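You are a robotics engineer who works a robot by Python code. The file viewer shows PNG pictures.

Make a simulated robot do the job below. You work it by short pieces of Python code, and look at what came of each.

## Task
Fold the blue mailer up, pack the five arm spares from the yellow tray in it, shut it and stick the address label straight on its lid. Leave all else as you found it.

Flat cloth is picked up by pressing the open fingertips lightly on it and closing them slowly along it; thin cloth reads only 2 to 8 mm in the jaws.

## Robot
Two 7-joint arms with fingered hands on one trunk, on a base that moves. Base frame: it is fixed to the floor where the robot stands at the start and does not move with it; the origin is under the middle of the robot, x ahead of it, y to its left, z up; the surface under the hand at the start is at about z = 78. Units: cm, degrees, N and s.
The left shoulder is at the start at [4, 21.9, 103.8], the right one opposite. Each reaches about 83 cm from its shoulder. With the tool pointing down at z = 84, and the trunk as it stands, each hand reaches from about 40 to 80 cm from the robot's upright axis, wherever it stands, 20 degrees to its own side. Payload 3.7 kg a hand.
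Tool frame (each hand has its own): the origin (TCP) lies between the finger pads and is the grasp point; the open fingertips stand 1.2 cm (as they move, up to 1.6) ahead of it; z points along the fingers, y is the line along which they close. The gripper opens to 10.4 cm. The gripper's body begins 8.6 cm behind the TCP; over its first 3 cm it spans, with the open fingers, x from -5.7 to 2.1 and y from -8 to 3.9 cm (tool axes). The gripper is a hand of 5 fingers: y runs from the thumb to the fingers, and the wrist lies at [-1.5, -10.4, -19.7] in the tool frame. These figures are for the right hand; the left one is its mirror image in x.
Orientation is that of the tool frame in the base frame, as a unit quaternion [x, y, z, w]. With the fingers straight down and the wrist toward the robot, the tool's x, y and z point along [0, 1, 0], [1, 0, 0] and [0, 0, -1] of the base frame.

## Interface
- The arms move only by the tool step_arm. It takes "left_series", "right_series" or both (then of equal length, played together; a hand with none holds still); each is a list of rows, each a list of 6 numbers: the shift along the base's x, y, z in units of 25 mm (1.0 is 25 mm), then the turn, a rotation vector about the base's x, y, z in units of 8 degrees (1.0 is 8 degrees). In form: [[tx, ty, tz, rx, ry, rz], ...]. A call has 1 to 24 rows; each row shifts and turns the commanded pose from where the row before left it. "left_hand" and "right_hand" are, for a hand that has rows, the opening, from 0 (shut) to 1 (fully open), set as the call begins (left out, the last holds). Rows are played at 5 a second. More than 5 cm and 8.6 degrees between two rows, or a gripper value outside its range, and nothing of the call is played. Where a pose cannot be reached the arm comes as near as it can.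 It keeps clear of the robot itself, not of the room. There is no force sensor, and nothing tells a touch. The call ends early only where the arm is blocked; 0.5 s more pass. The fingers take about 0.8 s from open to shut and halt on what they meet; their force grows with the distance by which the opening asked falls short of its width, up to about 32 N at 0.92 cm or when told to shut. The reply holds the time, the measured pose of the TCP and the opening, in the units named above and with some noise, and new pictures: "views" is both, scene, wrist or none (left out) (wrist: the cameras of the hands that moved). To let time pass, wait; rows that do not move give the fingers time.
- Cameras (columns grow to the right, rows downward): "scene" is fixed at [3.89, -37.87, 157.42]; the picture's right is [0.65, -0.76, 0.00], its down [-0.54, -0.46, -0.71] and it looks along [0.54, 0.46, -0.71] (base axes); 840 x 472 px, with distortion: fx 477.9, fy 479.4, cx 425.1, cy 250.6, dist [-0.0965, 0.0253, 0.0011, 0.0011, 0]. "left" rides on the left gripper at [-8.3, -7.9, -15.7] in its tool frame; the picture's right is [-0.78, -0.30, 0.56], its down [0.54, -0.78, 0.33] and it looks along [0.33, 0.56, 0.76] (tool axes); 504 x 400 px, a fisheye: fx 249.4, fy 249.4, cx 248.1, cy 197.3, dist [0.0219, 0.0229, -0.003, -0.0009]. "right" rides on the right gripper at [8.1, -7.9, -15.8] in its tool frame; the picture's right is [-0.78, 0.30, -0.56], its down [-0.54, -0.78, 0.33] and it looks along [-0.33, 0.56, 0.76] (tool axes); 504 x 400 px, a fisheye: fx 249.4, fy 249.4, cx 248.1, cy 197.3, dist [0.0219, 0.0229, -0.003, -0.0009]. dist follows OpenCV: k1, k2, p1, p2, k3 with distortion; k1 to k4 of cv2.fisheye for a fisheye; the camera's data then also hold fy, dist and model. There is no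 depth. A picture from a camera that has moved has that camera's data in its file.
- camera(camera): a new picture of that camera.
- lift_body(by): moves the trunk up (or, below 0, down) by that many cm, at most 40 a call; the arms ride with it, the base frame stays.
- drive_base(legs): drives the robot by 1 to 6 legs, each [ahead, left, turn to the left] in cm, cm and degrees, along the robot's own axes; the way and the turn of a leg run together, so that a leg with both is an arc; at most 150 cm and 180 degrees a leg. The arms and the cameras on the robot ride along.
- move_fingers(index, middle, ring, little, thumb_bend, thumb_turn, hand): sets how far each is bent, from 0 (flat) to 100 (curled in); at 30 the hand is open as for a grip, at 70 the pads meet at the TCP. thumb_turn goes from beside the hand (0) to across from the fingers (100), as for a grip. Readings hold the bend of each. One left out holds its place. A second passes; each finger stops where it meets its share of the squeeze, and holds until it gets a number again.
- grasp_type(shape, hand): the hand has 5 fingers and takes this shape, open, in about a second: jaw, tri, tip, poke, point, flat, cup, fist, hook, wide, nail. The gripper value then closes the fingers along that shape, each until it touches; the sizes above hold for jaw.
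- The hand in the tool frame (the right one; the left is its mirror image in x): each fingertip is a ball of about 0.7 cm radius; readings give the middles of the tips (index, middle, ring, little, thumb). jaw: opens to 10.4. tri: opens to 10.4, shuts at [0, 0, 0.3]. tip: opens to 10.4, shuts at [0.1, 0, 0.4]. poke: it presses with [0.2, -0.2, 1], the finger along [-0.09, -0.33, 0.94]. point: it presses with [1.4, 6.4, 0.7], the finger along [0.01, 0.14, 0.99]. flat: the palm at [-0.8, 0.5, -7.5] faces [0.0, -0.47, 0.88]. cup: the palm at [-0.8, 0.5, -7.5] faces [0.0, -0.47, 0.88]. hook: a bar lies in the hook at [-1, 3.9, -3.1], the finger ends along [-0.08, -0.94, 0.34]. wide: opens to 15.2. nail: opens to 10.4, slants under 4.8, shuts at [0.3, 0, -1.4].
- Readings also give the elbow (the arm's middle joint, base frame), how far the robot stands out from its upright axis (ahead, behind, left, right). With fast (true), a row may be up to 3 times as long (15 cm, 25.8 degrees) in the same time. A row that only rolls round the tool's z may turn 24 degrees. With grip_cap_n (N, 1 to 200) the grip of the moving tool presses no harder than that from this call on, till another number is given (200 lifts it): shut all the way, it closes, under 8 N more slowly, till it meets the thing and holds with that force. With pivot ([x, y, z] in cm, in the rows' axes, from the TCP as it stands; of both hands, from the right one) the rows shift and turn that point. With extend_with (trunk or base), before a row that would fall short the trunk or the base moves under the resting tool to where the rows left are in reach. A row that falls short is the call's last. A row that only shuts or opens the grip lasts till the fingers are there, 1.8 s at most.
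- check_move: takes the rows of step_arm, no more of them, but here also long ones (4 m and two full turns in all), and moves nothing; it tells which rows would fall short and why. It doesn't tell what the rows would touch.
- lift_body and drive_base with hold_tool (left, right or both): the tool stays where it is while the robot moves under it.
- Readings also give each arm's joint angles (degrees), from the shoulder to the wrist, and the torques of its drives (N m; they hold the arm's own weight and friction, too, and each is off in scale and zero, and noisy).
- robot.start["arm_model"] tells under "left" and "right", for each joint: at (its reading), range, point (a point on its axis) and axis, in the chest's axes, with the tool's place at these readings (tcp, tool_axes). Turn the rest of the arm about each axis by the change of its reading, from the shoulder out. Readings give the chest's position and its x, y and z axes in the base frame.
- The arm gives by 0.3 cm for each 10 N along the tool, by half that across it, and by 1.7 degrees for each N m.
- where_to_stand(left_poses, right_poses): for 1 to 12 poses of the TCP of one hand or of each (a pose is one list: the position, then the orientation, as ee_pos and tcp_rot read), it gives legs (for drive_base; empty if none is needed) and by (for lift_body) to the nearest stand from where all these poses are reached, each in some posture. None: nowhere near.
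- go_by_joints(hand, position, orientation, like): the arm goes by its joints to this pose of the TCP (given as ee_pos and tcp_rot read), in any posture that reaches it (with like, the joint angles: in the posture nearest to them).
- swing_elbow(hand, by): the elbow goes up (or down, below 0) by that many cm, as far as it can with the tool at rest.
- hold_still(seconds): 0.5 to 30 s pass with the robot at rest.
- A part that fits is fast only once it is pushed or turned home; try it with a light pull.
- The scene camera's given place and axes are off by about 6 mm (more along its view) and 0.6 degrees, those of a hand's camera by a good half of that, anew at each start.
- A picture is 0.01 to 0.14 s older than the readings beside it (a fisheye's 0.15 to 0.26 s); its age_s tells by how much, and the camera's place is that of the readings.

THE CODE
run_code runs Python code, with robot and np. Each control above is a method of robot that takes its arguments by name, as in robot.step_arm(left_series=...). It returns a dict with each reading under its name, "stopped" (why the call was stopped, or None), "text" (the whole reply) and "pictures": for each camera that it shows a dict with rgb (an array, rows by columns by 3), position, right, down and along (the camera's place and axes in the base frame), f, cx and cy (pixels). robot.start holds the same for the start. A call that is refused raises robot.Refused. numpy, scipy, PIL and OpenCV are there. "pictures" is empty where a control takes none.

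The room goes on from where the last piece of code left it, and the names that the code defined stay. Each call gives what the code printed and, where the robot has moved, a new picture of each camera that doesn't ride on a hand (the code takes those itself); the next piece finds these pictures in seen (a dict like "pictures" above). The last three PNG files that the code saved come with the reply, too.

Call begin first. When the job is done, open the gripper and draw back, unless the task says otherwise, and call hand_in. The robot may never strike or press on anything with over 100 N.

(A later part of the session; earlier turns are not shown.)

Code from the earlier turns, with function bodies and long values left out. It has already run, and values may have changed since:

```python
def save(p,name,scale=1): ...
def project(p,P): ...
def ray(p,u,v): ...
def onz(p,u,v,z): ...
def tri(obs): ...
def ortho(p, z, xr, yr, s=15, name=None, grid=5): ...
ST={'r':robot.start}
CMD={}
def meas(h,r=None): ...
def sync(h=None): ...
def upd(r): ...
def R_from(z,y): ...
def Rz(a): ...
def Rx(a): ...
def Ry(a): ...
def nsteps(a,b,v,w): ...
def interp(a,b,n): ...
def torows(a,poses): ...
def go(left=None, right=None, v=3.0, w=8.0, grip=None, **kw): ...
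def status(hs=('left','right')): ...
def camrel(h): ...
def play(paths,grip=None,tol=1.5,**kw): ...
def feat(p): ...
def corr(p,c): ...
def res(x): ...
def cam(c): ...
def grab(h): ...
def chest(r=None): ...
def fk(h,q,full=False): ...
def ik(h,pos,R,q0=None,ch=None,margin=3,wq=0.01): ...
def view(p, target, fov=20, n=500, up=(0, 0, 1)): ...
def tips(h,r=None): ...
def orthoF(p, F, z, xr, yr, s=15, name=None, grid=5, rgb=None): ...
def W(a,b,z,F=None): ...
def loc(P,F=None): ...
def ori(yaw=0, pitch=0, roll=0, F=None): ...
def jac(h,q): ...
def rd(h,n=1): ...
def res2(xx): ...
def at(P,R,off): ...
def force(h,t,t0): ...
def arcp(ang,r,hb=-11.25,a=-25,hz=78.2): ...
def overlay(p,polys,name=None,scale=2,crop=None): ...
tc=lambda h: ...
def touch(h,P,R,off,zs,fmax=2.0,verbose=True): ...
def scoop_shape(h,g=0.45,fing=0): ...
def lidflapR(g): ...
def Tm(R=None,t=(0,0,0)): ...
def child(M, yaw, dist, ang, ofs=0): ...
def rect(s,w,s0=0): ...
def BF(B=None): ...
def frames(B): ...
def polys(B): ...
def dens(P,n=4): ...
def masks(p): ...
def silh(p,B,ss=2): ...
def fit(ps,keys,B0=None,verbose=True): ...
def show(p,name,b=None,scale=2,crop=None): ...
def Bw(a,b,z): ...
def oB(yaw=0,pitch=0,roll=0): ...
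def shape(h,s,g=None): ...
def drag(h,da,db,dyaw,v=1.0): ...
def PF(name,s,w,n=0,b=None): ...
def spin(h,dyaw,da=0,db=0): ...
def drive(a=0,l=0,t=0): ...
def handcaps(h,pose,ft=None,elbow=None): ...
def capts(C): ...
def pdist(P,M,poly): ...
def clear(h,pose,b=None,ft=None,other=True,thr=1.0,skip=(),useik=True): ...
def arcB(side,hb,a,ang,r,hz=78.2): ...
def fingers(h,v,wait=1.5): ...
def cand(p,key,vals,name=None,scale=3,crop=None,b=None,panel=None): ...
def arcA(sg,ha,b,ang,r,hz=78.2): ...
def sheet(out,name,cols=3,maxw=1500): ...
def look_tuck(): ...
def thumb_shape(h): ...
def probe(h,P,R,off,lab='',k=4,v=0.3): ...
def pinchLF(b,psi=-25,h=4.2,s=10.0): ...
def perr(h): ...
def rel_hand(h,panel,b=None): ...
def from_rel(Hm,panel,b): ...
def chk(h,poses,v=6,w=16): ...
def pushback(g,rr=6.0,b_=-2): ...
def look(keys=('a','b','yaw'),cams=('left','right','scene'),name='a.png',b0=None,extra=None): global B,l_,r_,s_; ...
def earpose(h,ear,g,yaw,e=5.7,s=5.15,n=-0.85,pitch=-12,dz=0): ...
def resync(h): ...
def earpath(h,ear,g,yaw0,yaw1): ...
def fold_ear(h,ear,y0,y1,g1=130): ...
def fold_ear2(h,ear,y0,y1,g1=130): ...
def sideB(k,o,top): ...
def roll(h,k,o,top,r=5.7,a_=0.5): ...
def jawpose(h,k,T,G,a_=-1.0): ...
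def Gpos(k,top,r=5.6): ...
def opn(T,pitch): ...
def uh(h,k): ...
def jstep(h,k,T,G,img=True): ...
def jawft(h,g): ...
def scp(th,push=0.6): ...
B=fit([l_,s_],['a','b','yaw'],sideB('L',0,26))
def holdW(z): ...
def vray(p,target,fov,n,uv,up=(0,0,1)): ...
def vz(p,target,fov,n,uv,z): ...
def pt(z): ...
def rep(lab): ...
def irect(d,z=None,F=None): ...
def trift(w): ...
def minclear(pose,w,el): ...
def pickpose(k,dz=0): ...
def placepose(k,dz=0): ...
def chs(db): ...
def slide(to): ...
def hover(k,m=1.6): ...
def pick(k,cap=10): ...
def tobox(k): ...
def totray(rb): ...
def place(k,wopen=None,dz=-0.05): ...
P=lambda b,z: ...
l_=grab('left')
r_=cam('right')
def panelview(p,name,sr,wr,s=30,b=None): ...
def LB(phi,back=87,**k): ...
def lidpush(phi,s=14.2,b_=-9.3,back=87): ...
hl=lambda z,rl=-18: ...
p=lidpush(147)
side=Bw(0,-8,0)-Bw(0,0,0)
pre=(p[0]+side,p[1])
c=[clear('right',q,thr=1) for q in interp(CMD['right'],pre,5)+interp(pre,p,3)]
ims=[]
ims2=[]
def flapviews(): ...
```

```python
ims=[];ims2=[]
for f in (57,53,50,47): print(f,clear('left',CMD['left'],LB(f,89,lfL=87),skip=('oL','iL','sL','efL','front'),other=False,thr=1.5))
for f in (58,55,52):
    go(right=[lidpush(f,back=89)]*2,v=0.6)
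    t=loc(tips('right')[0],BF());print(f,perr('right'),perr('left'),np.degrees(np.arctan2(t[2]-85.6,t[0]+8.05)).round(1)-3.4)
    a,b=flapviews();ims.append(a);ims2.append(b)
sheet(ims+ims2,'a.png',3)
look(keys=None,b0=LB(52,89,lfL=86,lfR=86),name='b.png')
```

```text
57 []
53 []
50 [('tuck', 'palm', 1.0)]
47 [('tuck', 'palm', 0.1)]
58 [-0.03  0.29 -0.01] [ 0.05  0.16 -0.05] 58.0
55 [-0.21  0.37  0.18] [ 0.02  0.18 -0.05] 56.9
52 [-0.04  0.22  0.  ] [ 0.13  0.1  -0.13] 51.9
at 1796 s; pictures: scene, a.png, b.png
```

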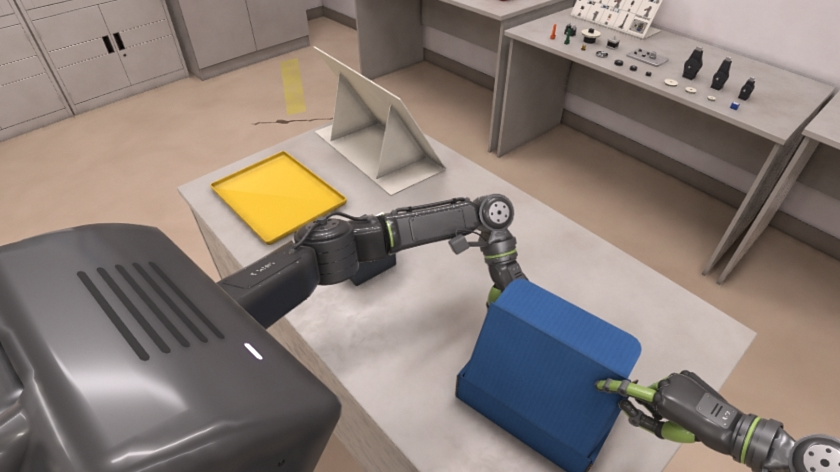

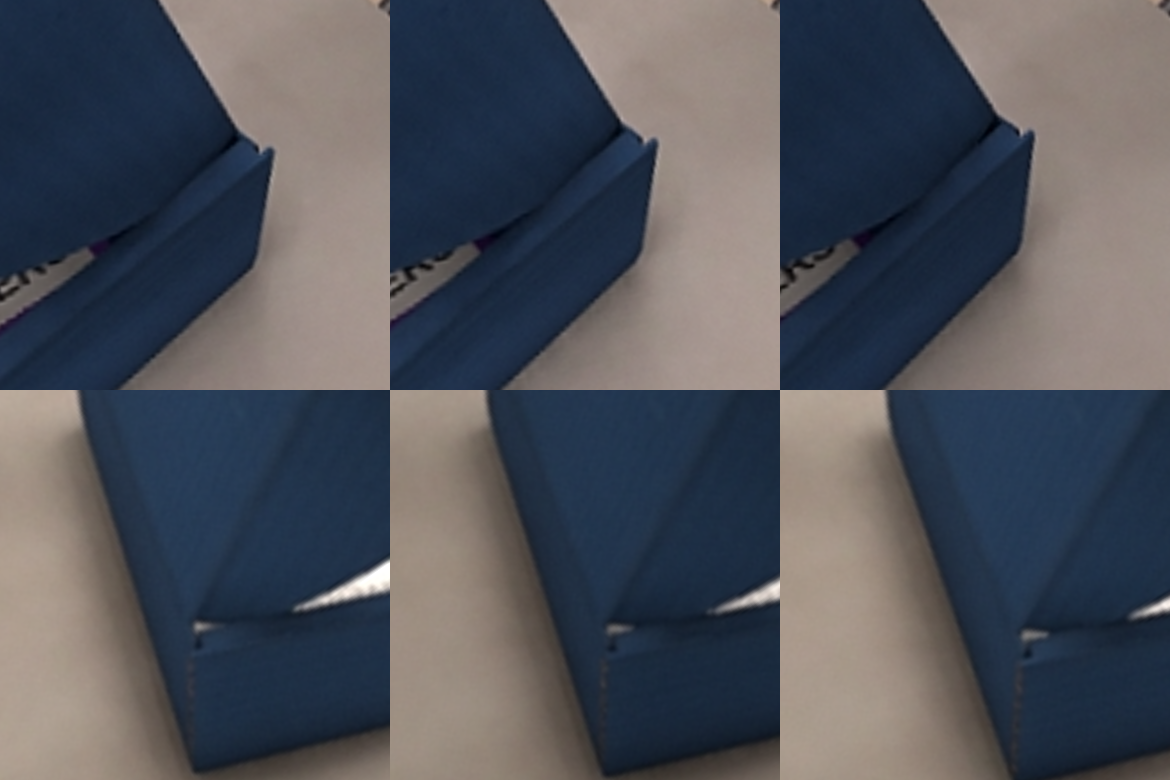

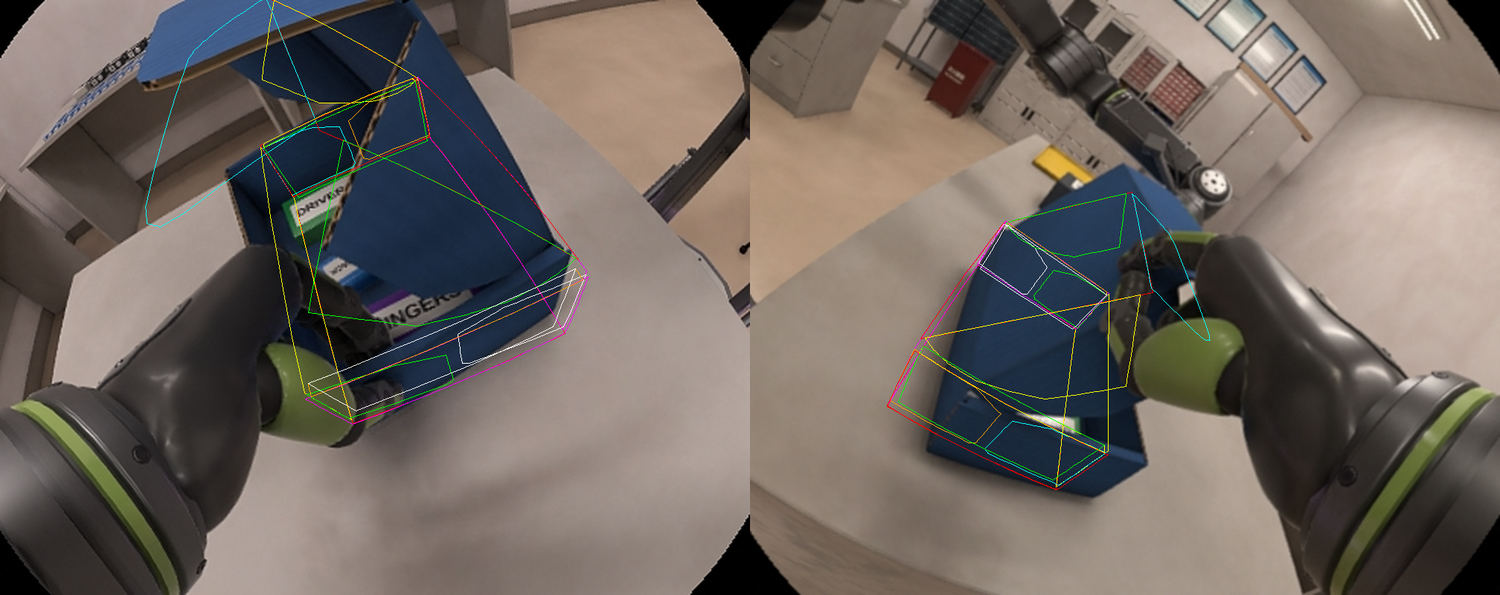

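```python
B0=LB(65,88);B0.update(a=-14,b=-22,yaw=10)
look(keys=('a','b','yaw','lid','tuck'),b0=B0,name='b.png')
print(180-B['back']-B['lid'])
sheet([view(l_,Bw(-5,11.6,86.5),24,750),view(r_,Bw(-5,-11.6,86.5),24,750)],'a.png',2)
```

```text
fit {'a': -14.2, 'b': -21.5, 'yaw': 10.53, 'lid': 27.0, 'tuck': 55.5} 5469 3326
65.0
at 1797 s; pictures: scene, b.png, a.png
```

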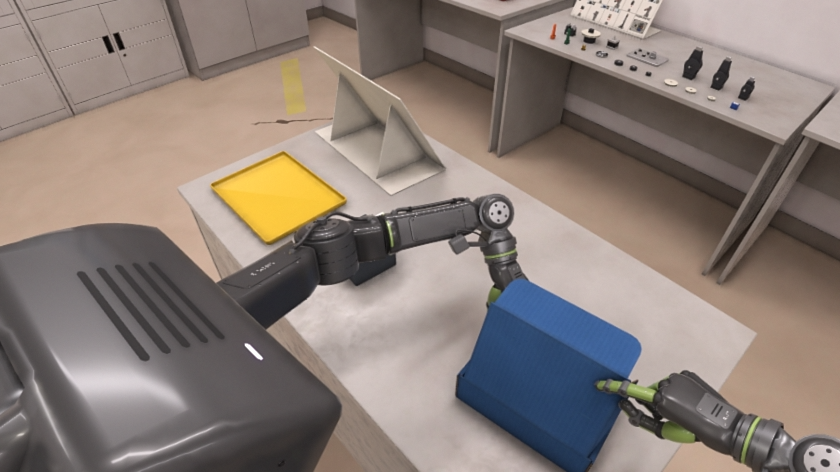

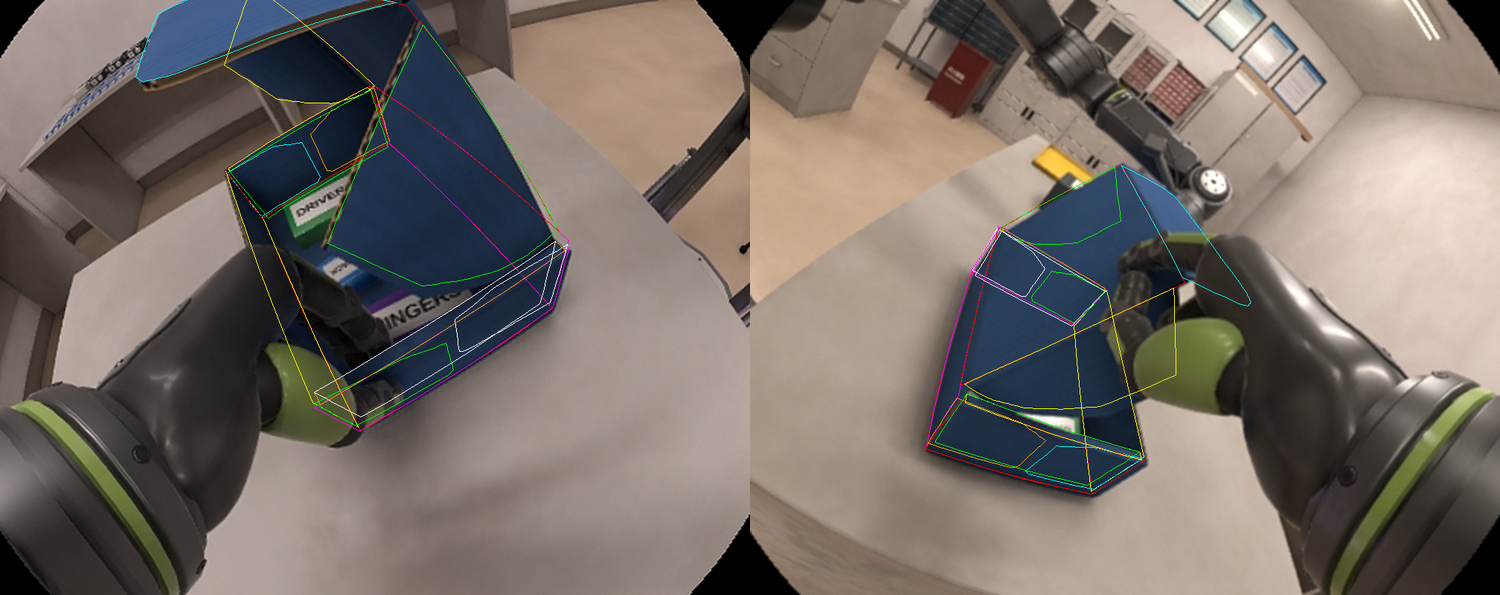

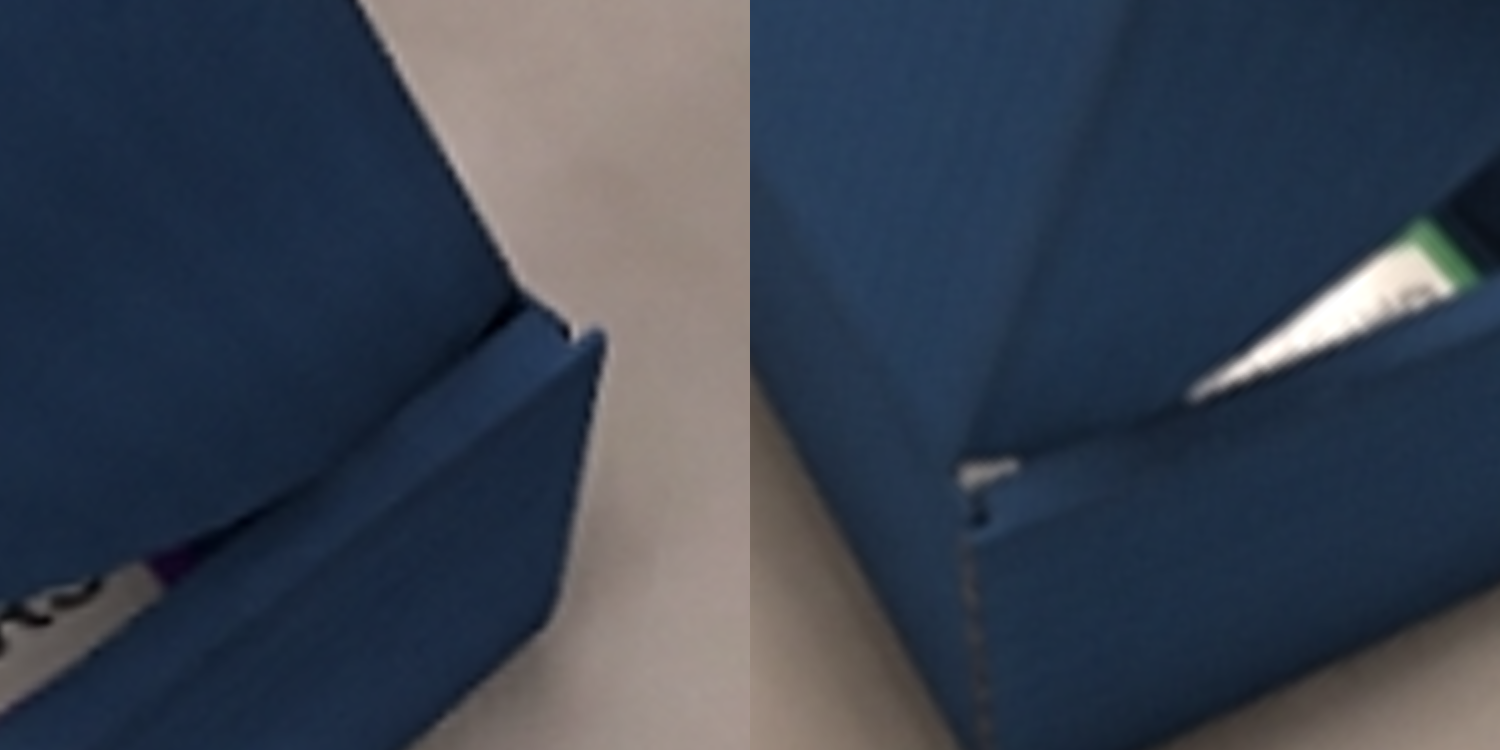

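```python
go(right=[lidpush(f,back=88,b_=-8.7) for f in (66,74,82,90,97)],v=1.2,w=6)
pr,Rr=CMD['right']
go(right=(pr+(Bw(0,-9,0)-Bw(0,0,0)),Rr),v=2)
look(keys=('a','b','yaw','lid'),b0=dict(B,lid=10),name='b.png');print(180-B['back']-B['lid'])
l=loc(CMD['left'][0],BF());print(l, ST['r']['left_grip_width'])
```

```text
fit {'a': -15.1, 'b': -21.38, 'yaw': 5.35, 'lid': 9.4} 9154 4581
82.6
[ 4.35 11.8  84.16] 0.16
at 1801 s; pictures: scene, b.png
```

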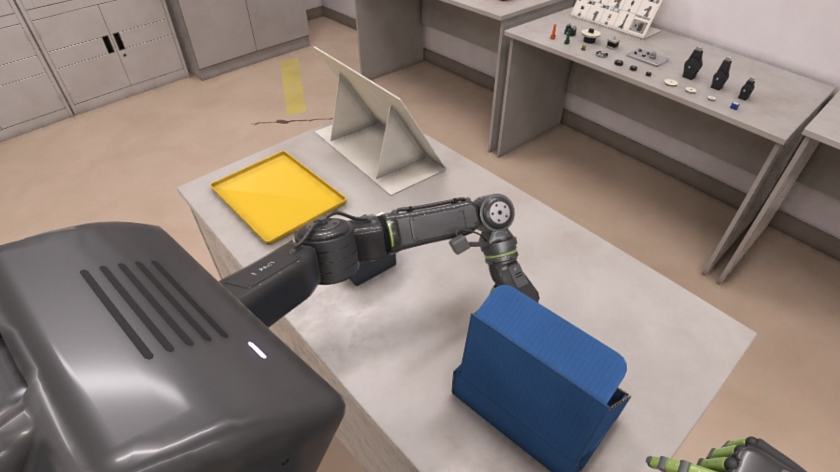

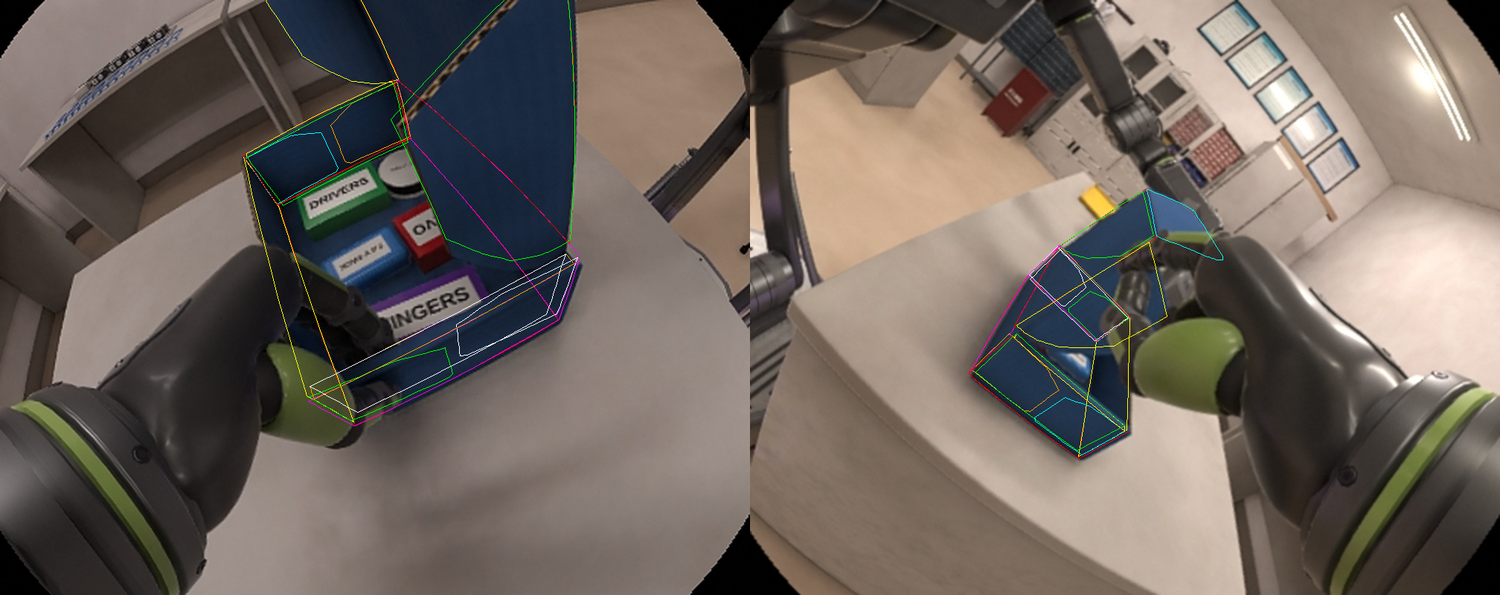

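```python
drag('left',-2,0,0)
look(name=None)
spin('left',-(B['yaw']+2))
look(name='b.png');print(perr('left'))
```

```text
fit {'a': -17.4, 'b': -21.25, 'yaw': 4.15} 5670 4620
fit {'a': -17.42, 'b': -21.18, 'yaw': 4.0} 14099 5108
[-0.    0.18 -0.  ]
at 1805 s; pictures: scene, b.png
```

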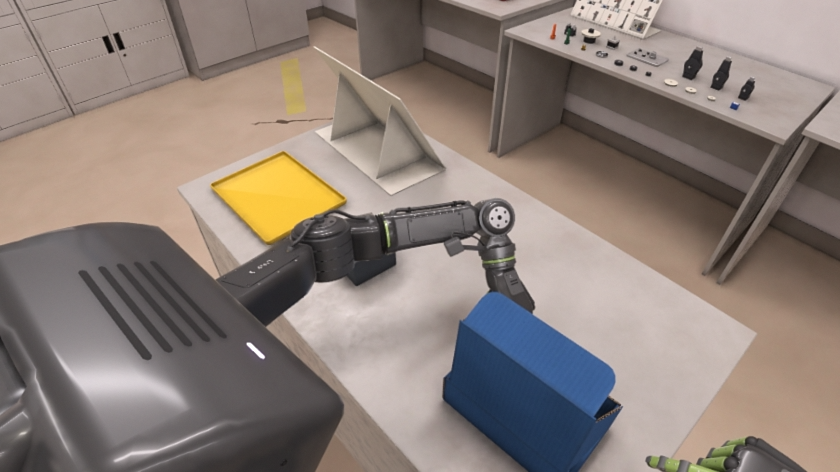

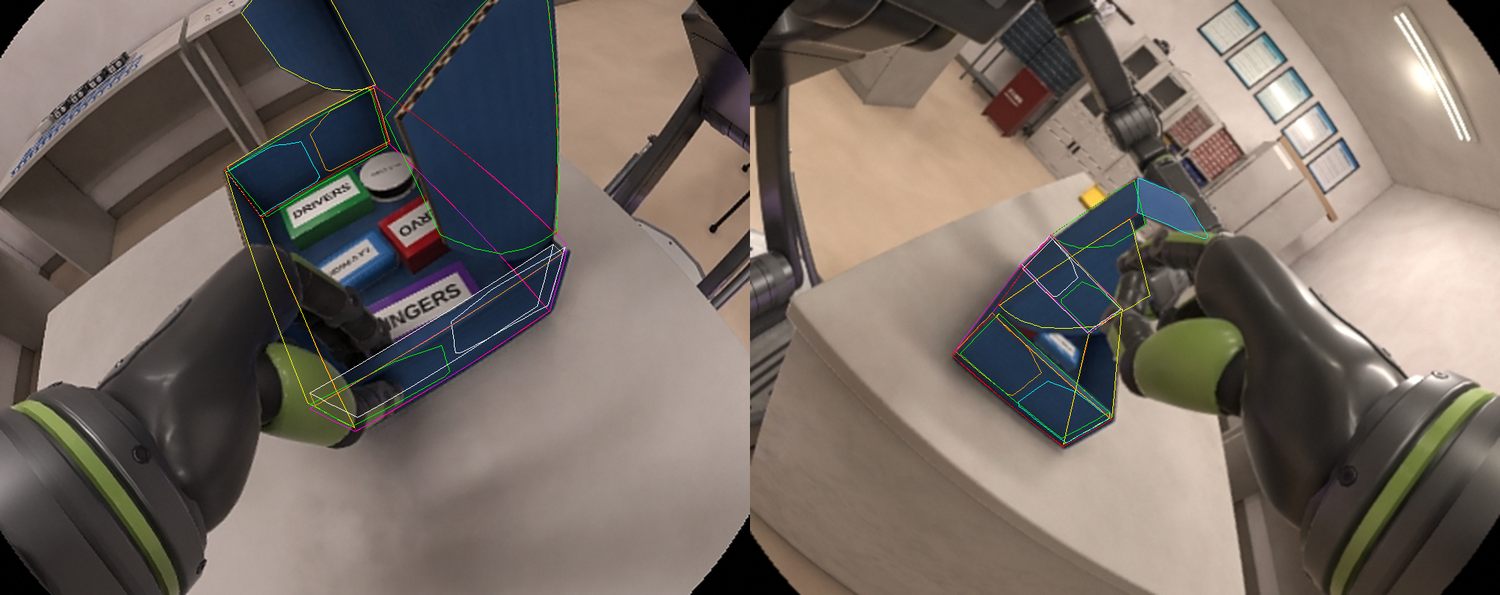

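```python
pl,Rl=CMD['left']
go(left=(pl,Rz(7)*Rl),w=3)
go(left=[(None,None)]*4,grip={'left':0.3},grip_cap_n=200)
pl,Rl=CMD['left']
go(left=[(pl+(Bw(0.8,0,4.5)-Bw(0,0,0)),Rl),(pl+(Bw(0.8,11,7)-Bw(0,0,0)),Rl)],v=2)
shape('right','tri',0.7)
look(keys=('a','b','yaw','lid','lfL','lfR'),name='b.png');print(180-B['back']-B['lid'])
def corner(h,phi,tau=93,s=10.5,e=3.2,bf=7.3,nf=-0.82,back=88,dn=0):
    sg=1 if h=='left' else -1
    bb=LB(phi,back);M=frames(bb)['lid'][0];ex,ez=M[:3,0],M[:3,2];eb=(Bw(0,1,0)-Bw(0,0,0))*sg
    t=np.radians(tau)
    T=np.array([11.25+e*np.cos(t)+0.82*np.sin(t),e*np.sin(t)-0.82*np.cos(t)]);G=np.array([bf,nf])
    d=G-T;pitch=np.degrees(np.arctan2(-d[1],-d[0]));m=(T+G)/2
    R=oB(-90*sg,pitch,phi*sg)
    P=M[:3,3]+ex*s+eb*m[0]+ez*(m[1]+dn)
    return at(P,R,np.array([0,0,0.37])),float((np.linalg.norm(d)-1.45)/10.3)
def tft(h,g):
    f=trift(g*10.3);return f if h=='left' else f*[-1,1,1]
for phi in (86,75,65,55,45,30):
    for h in ('left','right'):
        p,g=corner(h,phi);q=ik(h,*p)
        print(phi,h,round(g,2),clear(h,p,LB(phi,88,lfL=93,lfR=93),ft=tft(h,g),other=False,thr=0.5),q[0].round(),loc(q[3][3]).round())
```

```text
fit {'a': -17.37, 'b': -21.38, 'yaw': 3.25, 'lid': 9.4, 'lfL': 77.0, 'lfR': 90.5} 2547 2175
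82.6
86 left 0.45 [('lid', 't1', -0.1), ('lfL', 'tt', 0.0)] [  12.   59.  -29.  123.  137.  -32. -165.] [-56.  27.  96.]
86 right 0.45 [('lid', 't1', -0.1), ('lfR', 'tt', 0.0)] [   7.   29.   -1.  116.  111.  -71. -146.] [-56. -58.  86.]
75 left 0.45 [('lid', 't1', -0.1), ('lfL', 'tt', 0.0)] [  19.   58.  -33.  119.  135.  -34. -150.] [-54.  27.  97.]
75 right 0.45 [('lid', 't1', -0.1), ('lfR', 'tt', 0.0)] [  12.   30.   -4.  111.  111.  -70. -134.] [-53. -59.  87.]
65 left 0.45 [('lid', 't1', -0.1), ('lfL', 'tt', 0.0)] [  25.   57.  -37.  115.  133.  -37. -138.] [-52.  27.  97.]
65 right 0.45 [('lid', 't1', -0.1), ('lfR', 'tt', 0.0)] [  17.   31.   -8.  107.  111.  -71. -125.] [-51. -59.  88.]
55 left 0.45 [('lid', 't1', -0.1), ('lfL', 'tt', 0.0)] [  30.   54.  -39.  110.  132.  -41. -127.] [-50.  26.  97.]
55 right 0.45 [('lid', 't1', -0.1), ('lfR', 'tt', 0.0)] [  22.   31.  -12.  101.  111.  -72. -117.] [-49. -59.  89.]
45 left 0.45 [('lid', 't1', -0.1), ('lfL', 'tt', 0.0)] [  34.   52.  -42.  104.  132.  -44. -118.] [-48.  25.  97.]
45 right 0.45 [('lid', 't1', -0.1), ('lfR', 'tt', 0.0)] [  27.   31.  -15.   95.  111.  -74. -109.] [-47. -59.  89.]
30 left 0.45 [('lid', 't1', -0.1), ('lfL', 'tt', 0.0)] [  39.   48.  -45.   94.  132.  -51. -107.] [-46.  23.  97.]
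30 right 0.45 [('lid', 't1', -0.1), ('lfR', 'tt', 0.0)] [  32.   30.  -19.   85.  111.  -77. -100.] [-45. -58.  90.]
at 1813 s; pictures: scene, b.png
```

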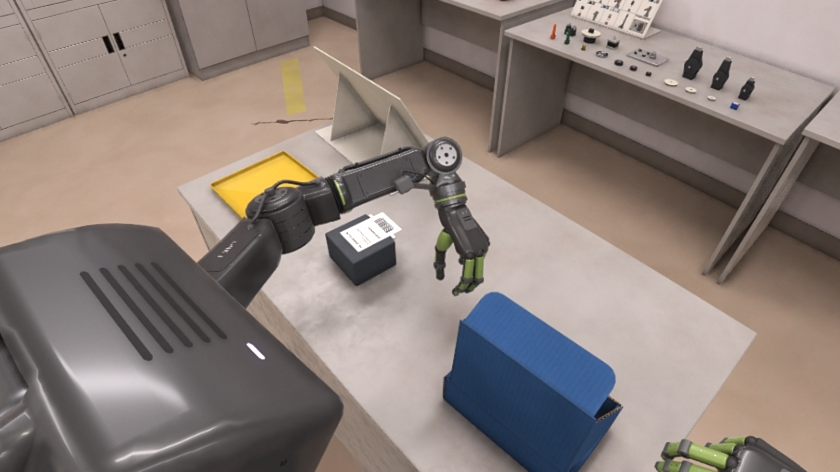

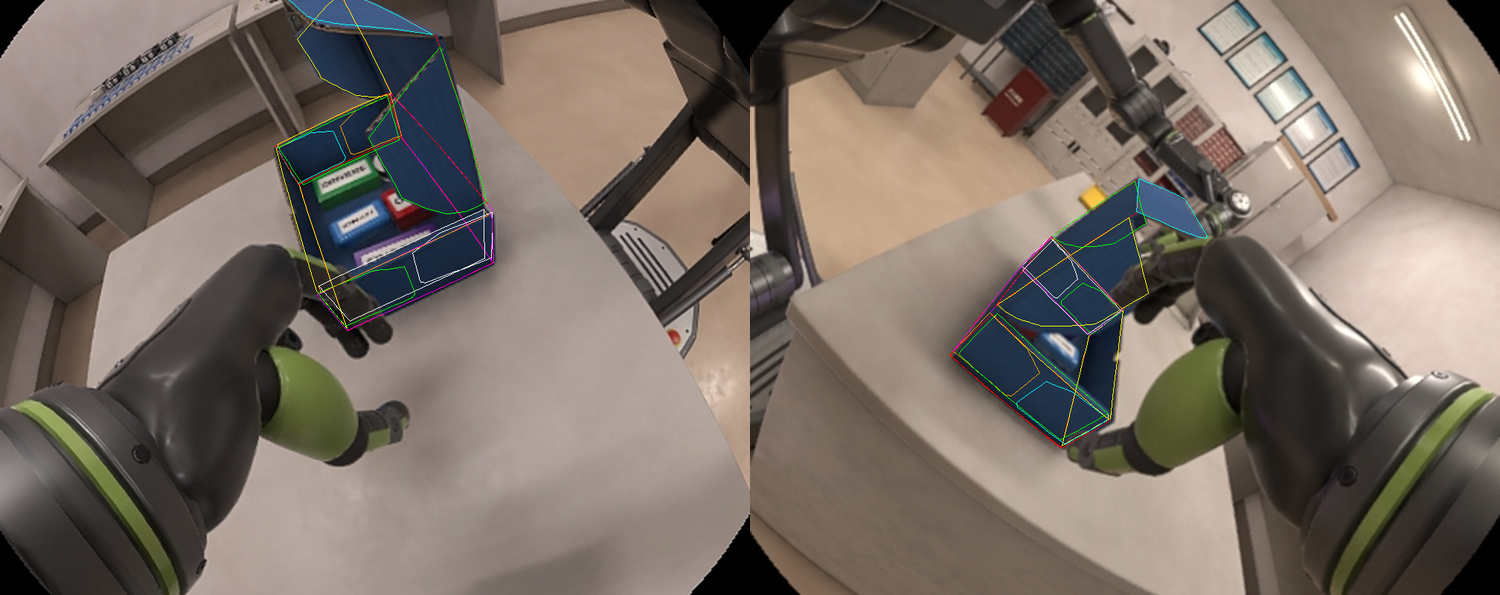

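```python
B['lfL']=B['lfR']=80
def corner(h,phi,tau=93,s=10.5,e=3.2,bf=7.3,nf=-0.82,back=88,dn=0,out=0):
    sg=1 if h=='left' else -1
    bb=LB(phi,back);M=frames(bb)['lid'][0];ex,ez=M[:3,0],M[:3,2];eb=(Bw(0,1,0)-Bw(0,0,0))*sg
    t=np.radians(tau)
    T=np.array([11.25+e*np.cos(t)+0.82*np.sin(t),e*np.sin(t)-0.82*np.cos(t)]);G=np.array([bf,nf])
    d=G-T;pitch=np.degrees(np.arctan2(-d[1],-d[0]));m=(T+G)/2
    R=oB(-90*sg,pitch,min(phi,76)*sg)
    P=M[:3,3]+ex*s+eb*(m[0]+out)+ez*(m[1]+dn)
    return at(P,R,np.array([0,0,0.37]))
PA={h:[corner(h,90,out=10,dn=-2),corner(h,87,out=2.2)] for h in('left','right')}
for h in PA:
    print(h,[clear(h,q,ft=tft(h,0.45),thr=0.7,other=False) for q in interp(CMD[h],PA[h][0],5)+interp(PA[h][0],PA[h][1],3)])
go(left=PA['left'][0],right=PA['right'][0],v=2.5,w=7,grip={'left':0.45,'right':0.45})
go(left=PA['left'][1],right=PA['right'][1],v=1.5)
look(keys=('a','b','yaw','lid'),name='b.png');print(180-B['back']-B['lid'])
for h in PA: print(h,perr(h),loc(tips(h),BF())[[0,1,4]].round(2).tolist())
```

```text
left [[], [], [], [], [], [('IK', 0.7, 3.6)], [], [('lid', 't1', 0.6)]]
right [[], [], [], [], [], [], [], [('lid', 't1', 0.6)]]
fit {'a': -16.89, 'b': -21.33, 'yaw': 4.0, 'lid': 8.8} 2908 1879
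83.2
left [-0.09  0.07 -0.06] [[-8.87, 9.69, 95.67], [-8.6, 9.59, 97.3], [-4.75, 14.42, 95.54]]
right [-0.03  0.33 -0.03] [[-9.17, -9.07, 95.6], [-8.81, -9.11, 97.29], [-5.11, -13.79, 95.45]]
at 1821 s; pictures: scene, b.png
```

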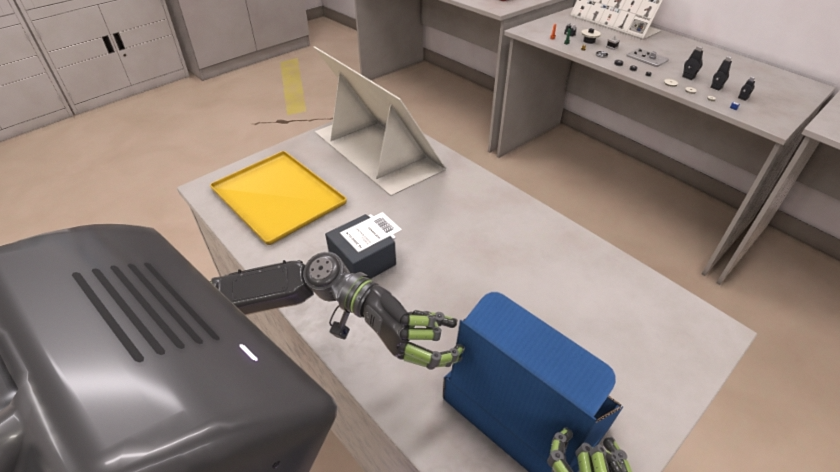

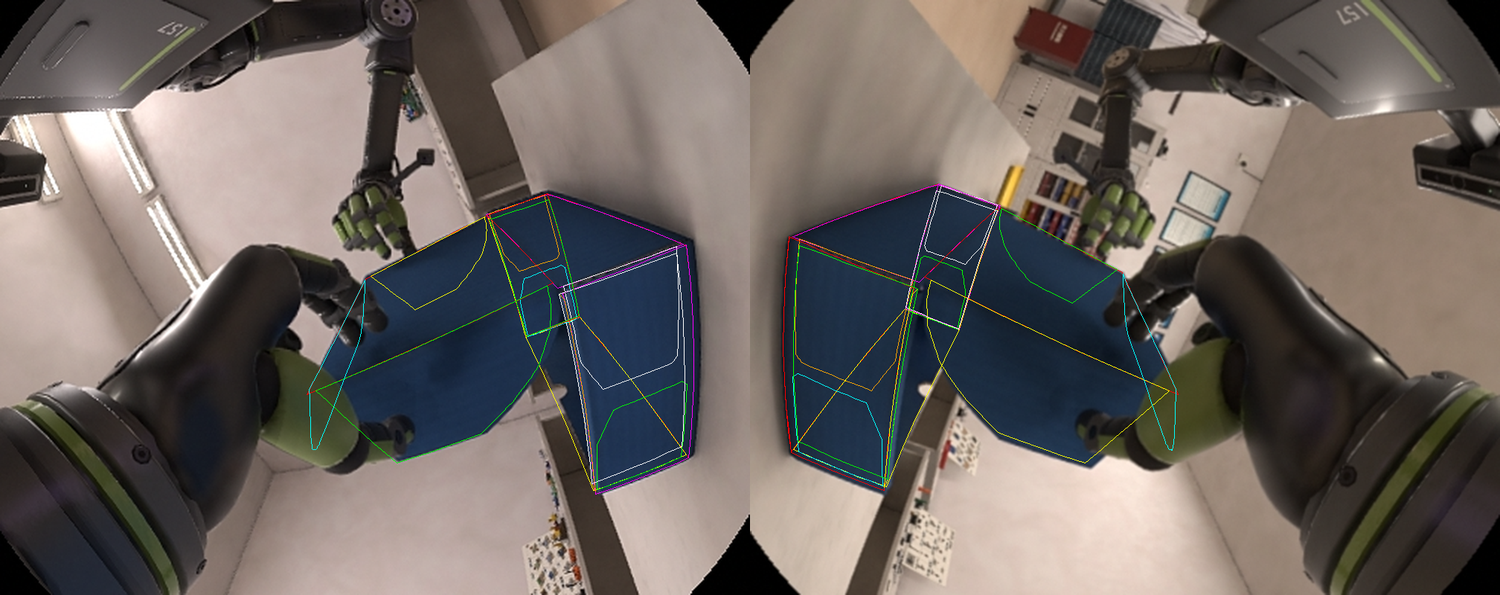

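```python
B.update(a=-17.1,yaw=3.7)
OUT={'left':-0.25,'right':0.25}
def both(phis,tau=97,v=0.6,w=3,**k):
    go(**{h:[corner(h,f,tau,out=OUT[h],**k) for f in phis] for h in OUT},v=v,w=w)
    for h in OUT: print(h,perr(h),loc(tips(h),BF())[[0,1,4]].round(2).tolist())
both([85,85])
both([80,75,71,68])
look(keys=('a','b','yaw','lid'),b0=LB(68,88,lfL=95,lfR=95),name='b.png');print(180-B['back']-B['lid'])
sheet([view(l_,Bw(-5,11.6,87.5),40,750),view(r_,Bw(-5,-11.6,87.5),40,750)],'a.png',2)
```

```text
left [ 0.12  0.18 -0.14] [[-7.99, 7.21, 95.54], [-7.73, 7.1, 97.16], [-3.88, 11.78, 95.19]]
right [-0.12  0.33 -0.02] [[-8.31, -7.15, 95.55], [-7.96, -7.2, 97.25], [-4.13, -11.71, 95.43]]
left [-0.    0.2  -0.11] [[-5.29, 7.05, 94.78], [-4.53, 7.23, 96.39], [-1.04, 11.7, 93.9]]
right [0.06 0.2  0.14] [[-5.23, -7.27, 94.95], [-4.64, -7.31, 96.58], [-1.12, -11.84, 94.26]]
fit {'a': -17.03, 'b': -21.38, 'yaw': 4.45, 'lid': 24.0} 1877 1733
68.0
at 1830 s; pictures: scene, b.png, a.png
```

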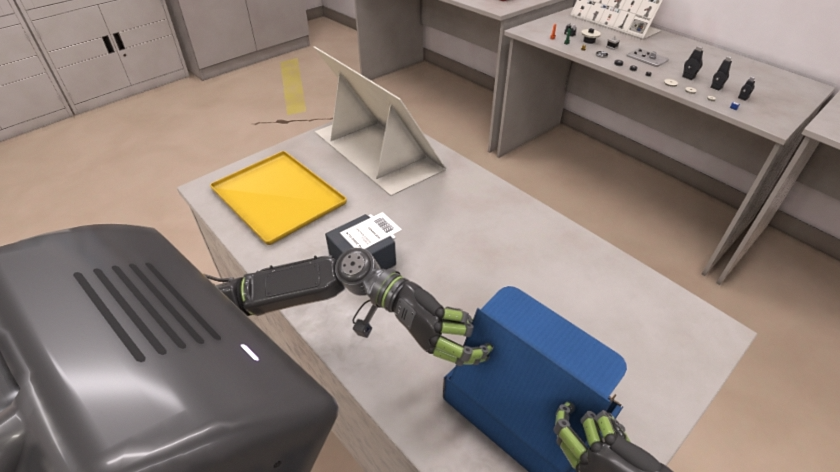

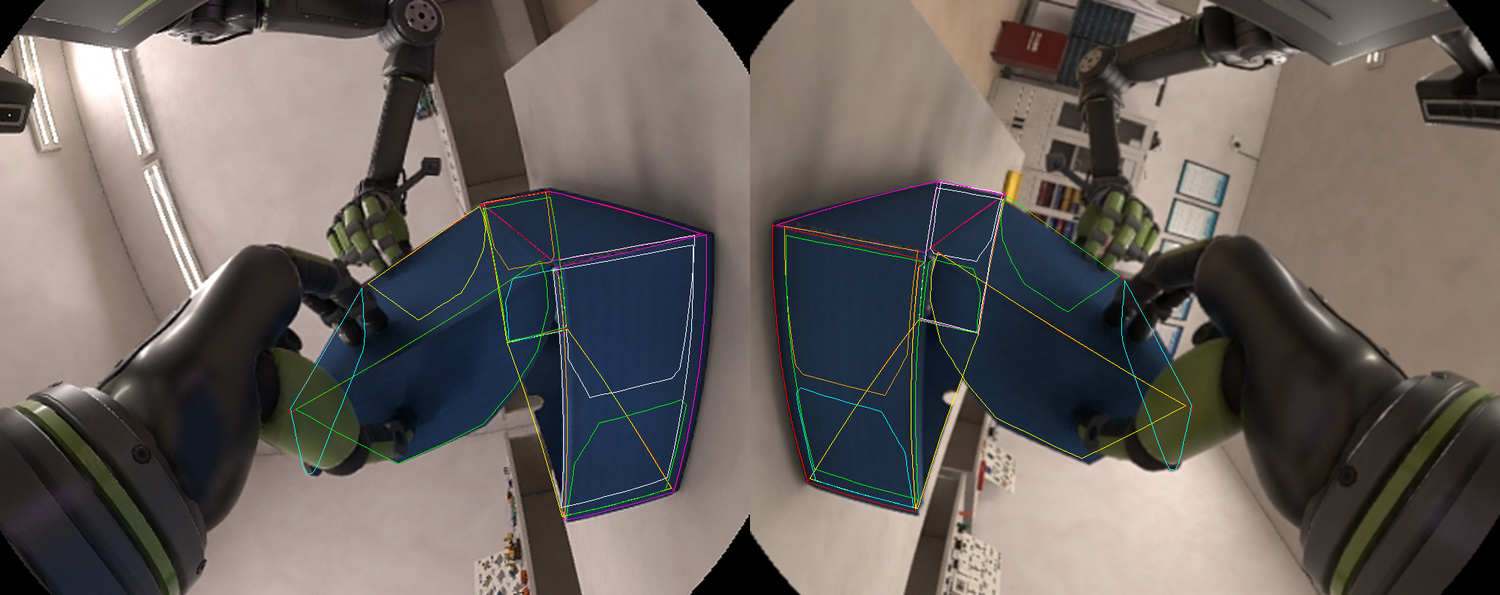

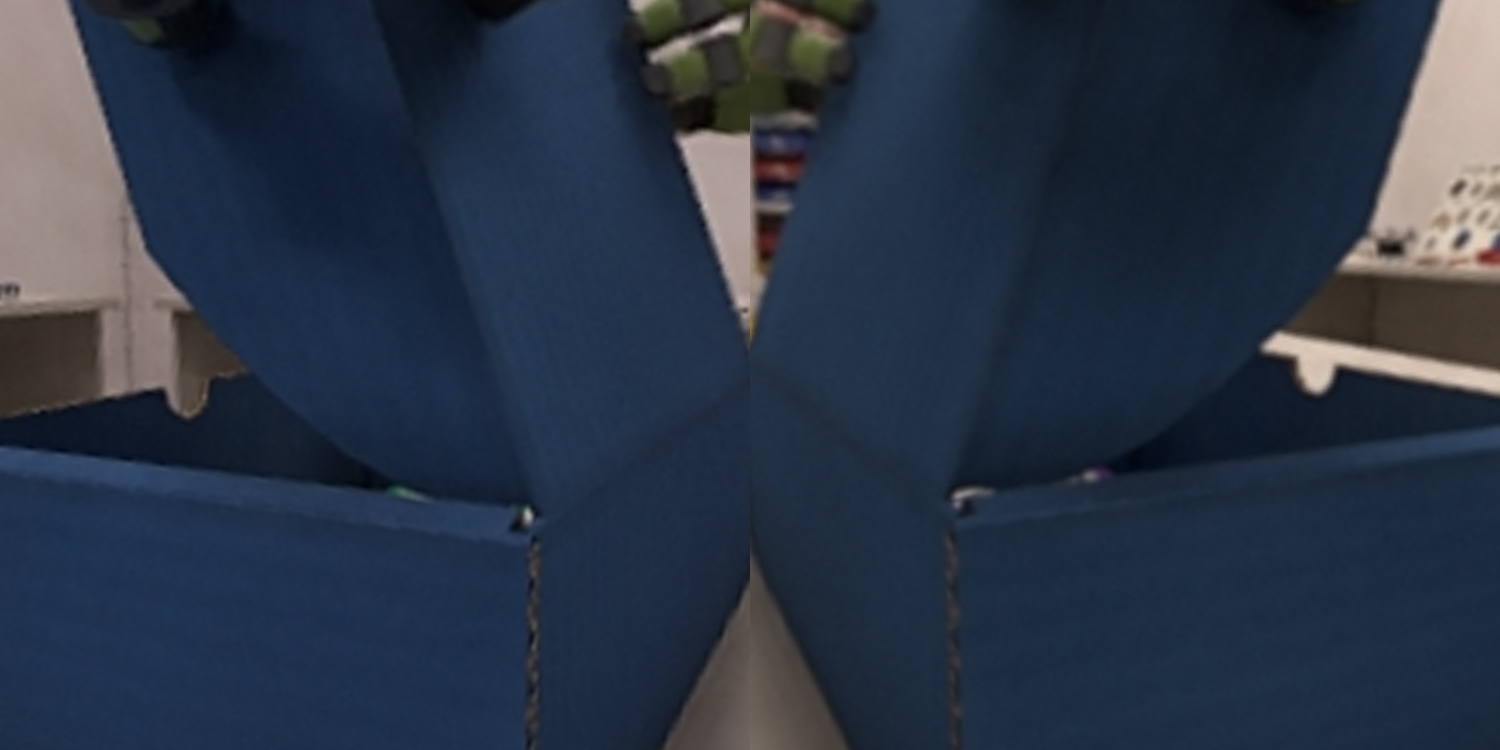

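```python
B.update(a=-17.05,yaw=4.2)
both([65,62,60,58])
look(keys=('a','b','yaw','lid'),b0=LB(58,88,lfL=95,lfR=95),name='b.png');print(180-B['back']-B['lid'])
sheet([view(l_,Bw(-5,11.6,87.5),40,750),view(r_,Bw(-5,-11.6,87.5),40,750)],'a.png',2)
```

```text
left [ 0.13  0.06 -0.06] [[-3.6, 6.92, 94.19], [-2.75, 7.02, 95.68], [0.38, 11.56, 92.74]]
right [0.02 0.22 0.03] [[-3.7, -7.23, 94.2], [-2.73, -7.3, 95.7], [0.22, -11.79, 92.73]]
fit {'a': -17.1, 'b': -21.28, 'yaw': 4.5, 'lid': 34.6} 2124 2051
57.4
at 1834 s; pictures: scene, b.png, a.png
```

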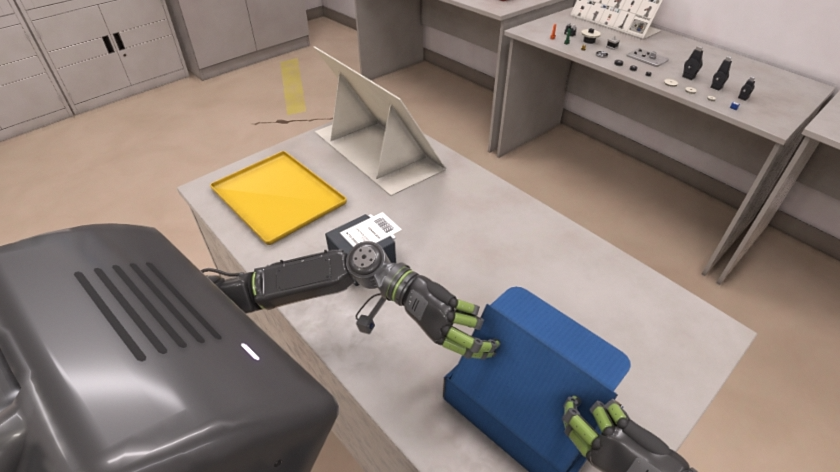

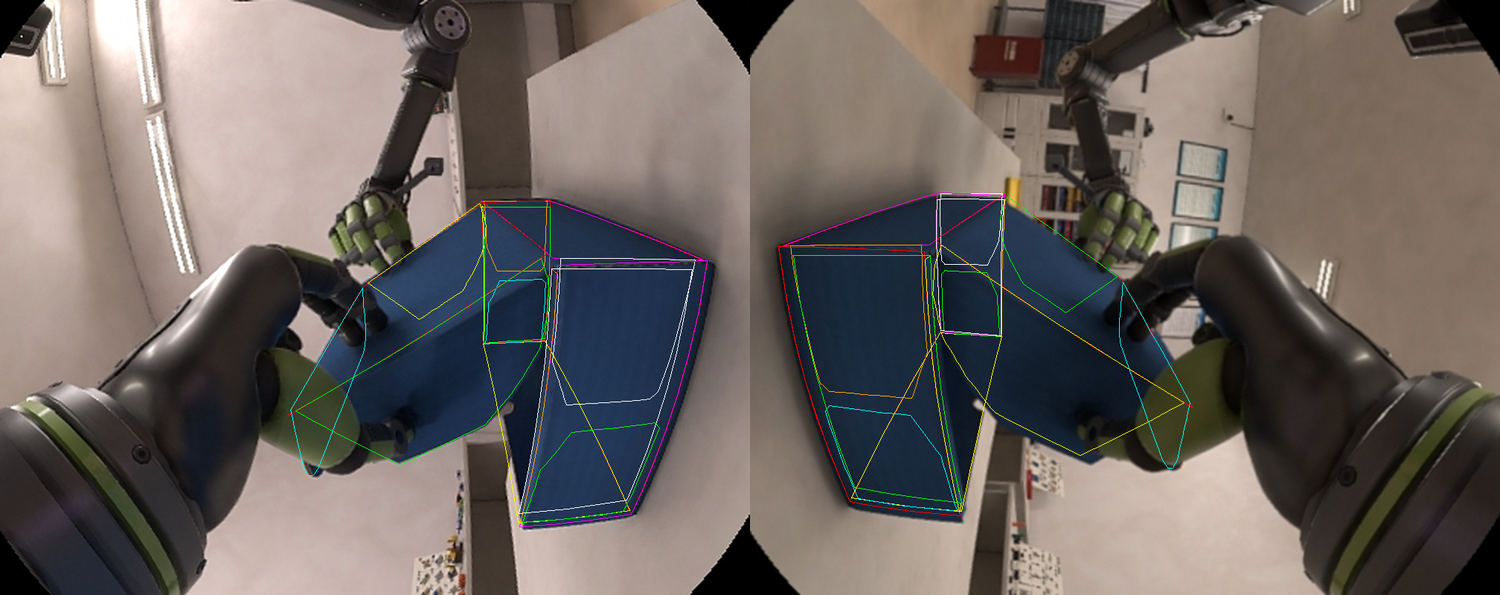

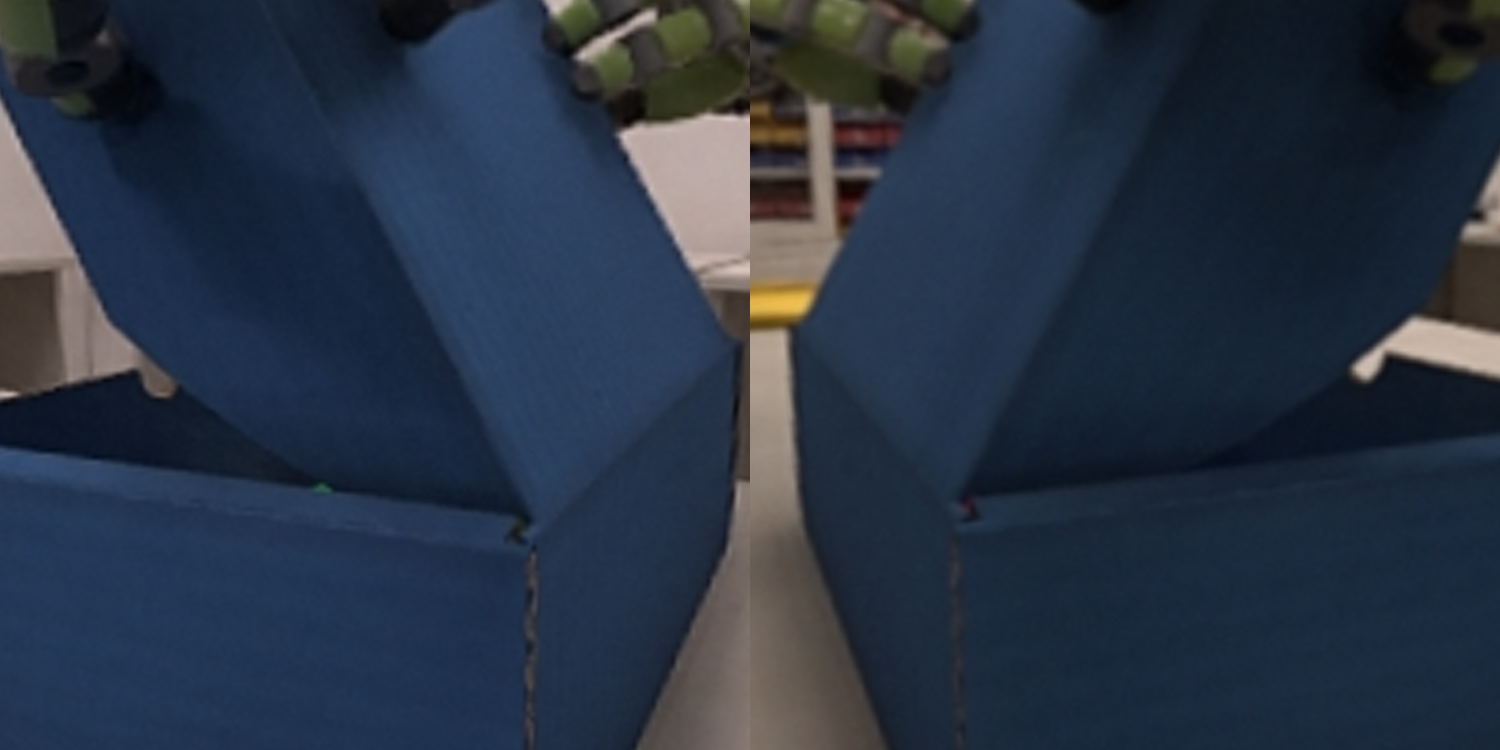

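```python
both([54,50,46,42,38],tau=94,v=0.8,w=4)
OUT={'left':1.4,'right':1.9}
both([38,34,30,27,24],tau=94,v=0.8,w=4)
look(keys=('a','b','yaw','lid','tuck'),b0=LB(24,88,lfL=89,lfR=89),name='b.png');print(180-B['back']-B['lid'])
```

```text
left [ 0.09  0.03 -0.05] [[-1.02, 6.88, 92.17], [0.32, 7.02, 93.28], [2.13, 11.66, 89.5]]
right [-0.1   0.34  0.15] [[-1.16, -7.19, 92.27], [0.18, -7.21, 93.44], [2.0, -11.88, 89.61]]
left [ 0.06  0.1  -0.08] [[0.41, 8.66, 90.17], [1.95, 8.79, 90.85], [2.81, 13.48, 86.86]]
right [0.05 0.34 0.06] [[0.34, -8.74, 90.38], [1.97, -8.86, 91.09], [2.76, -13.53, 86.92]]
fit {'a': -16.98, 'b': -21.28, 'yaw': 3.38, 'lid': 67.4, 'tuck': 56.7} 1233 1038
24.599999999999994
at 1843 s; pictures: scene, b.png
```

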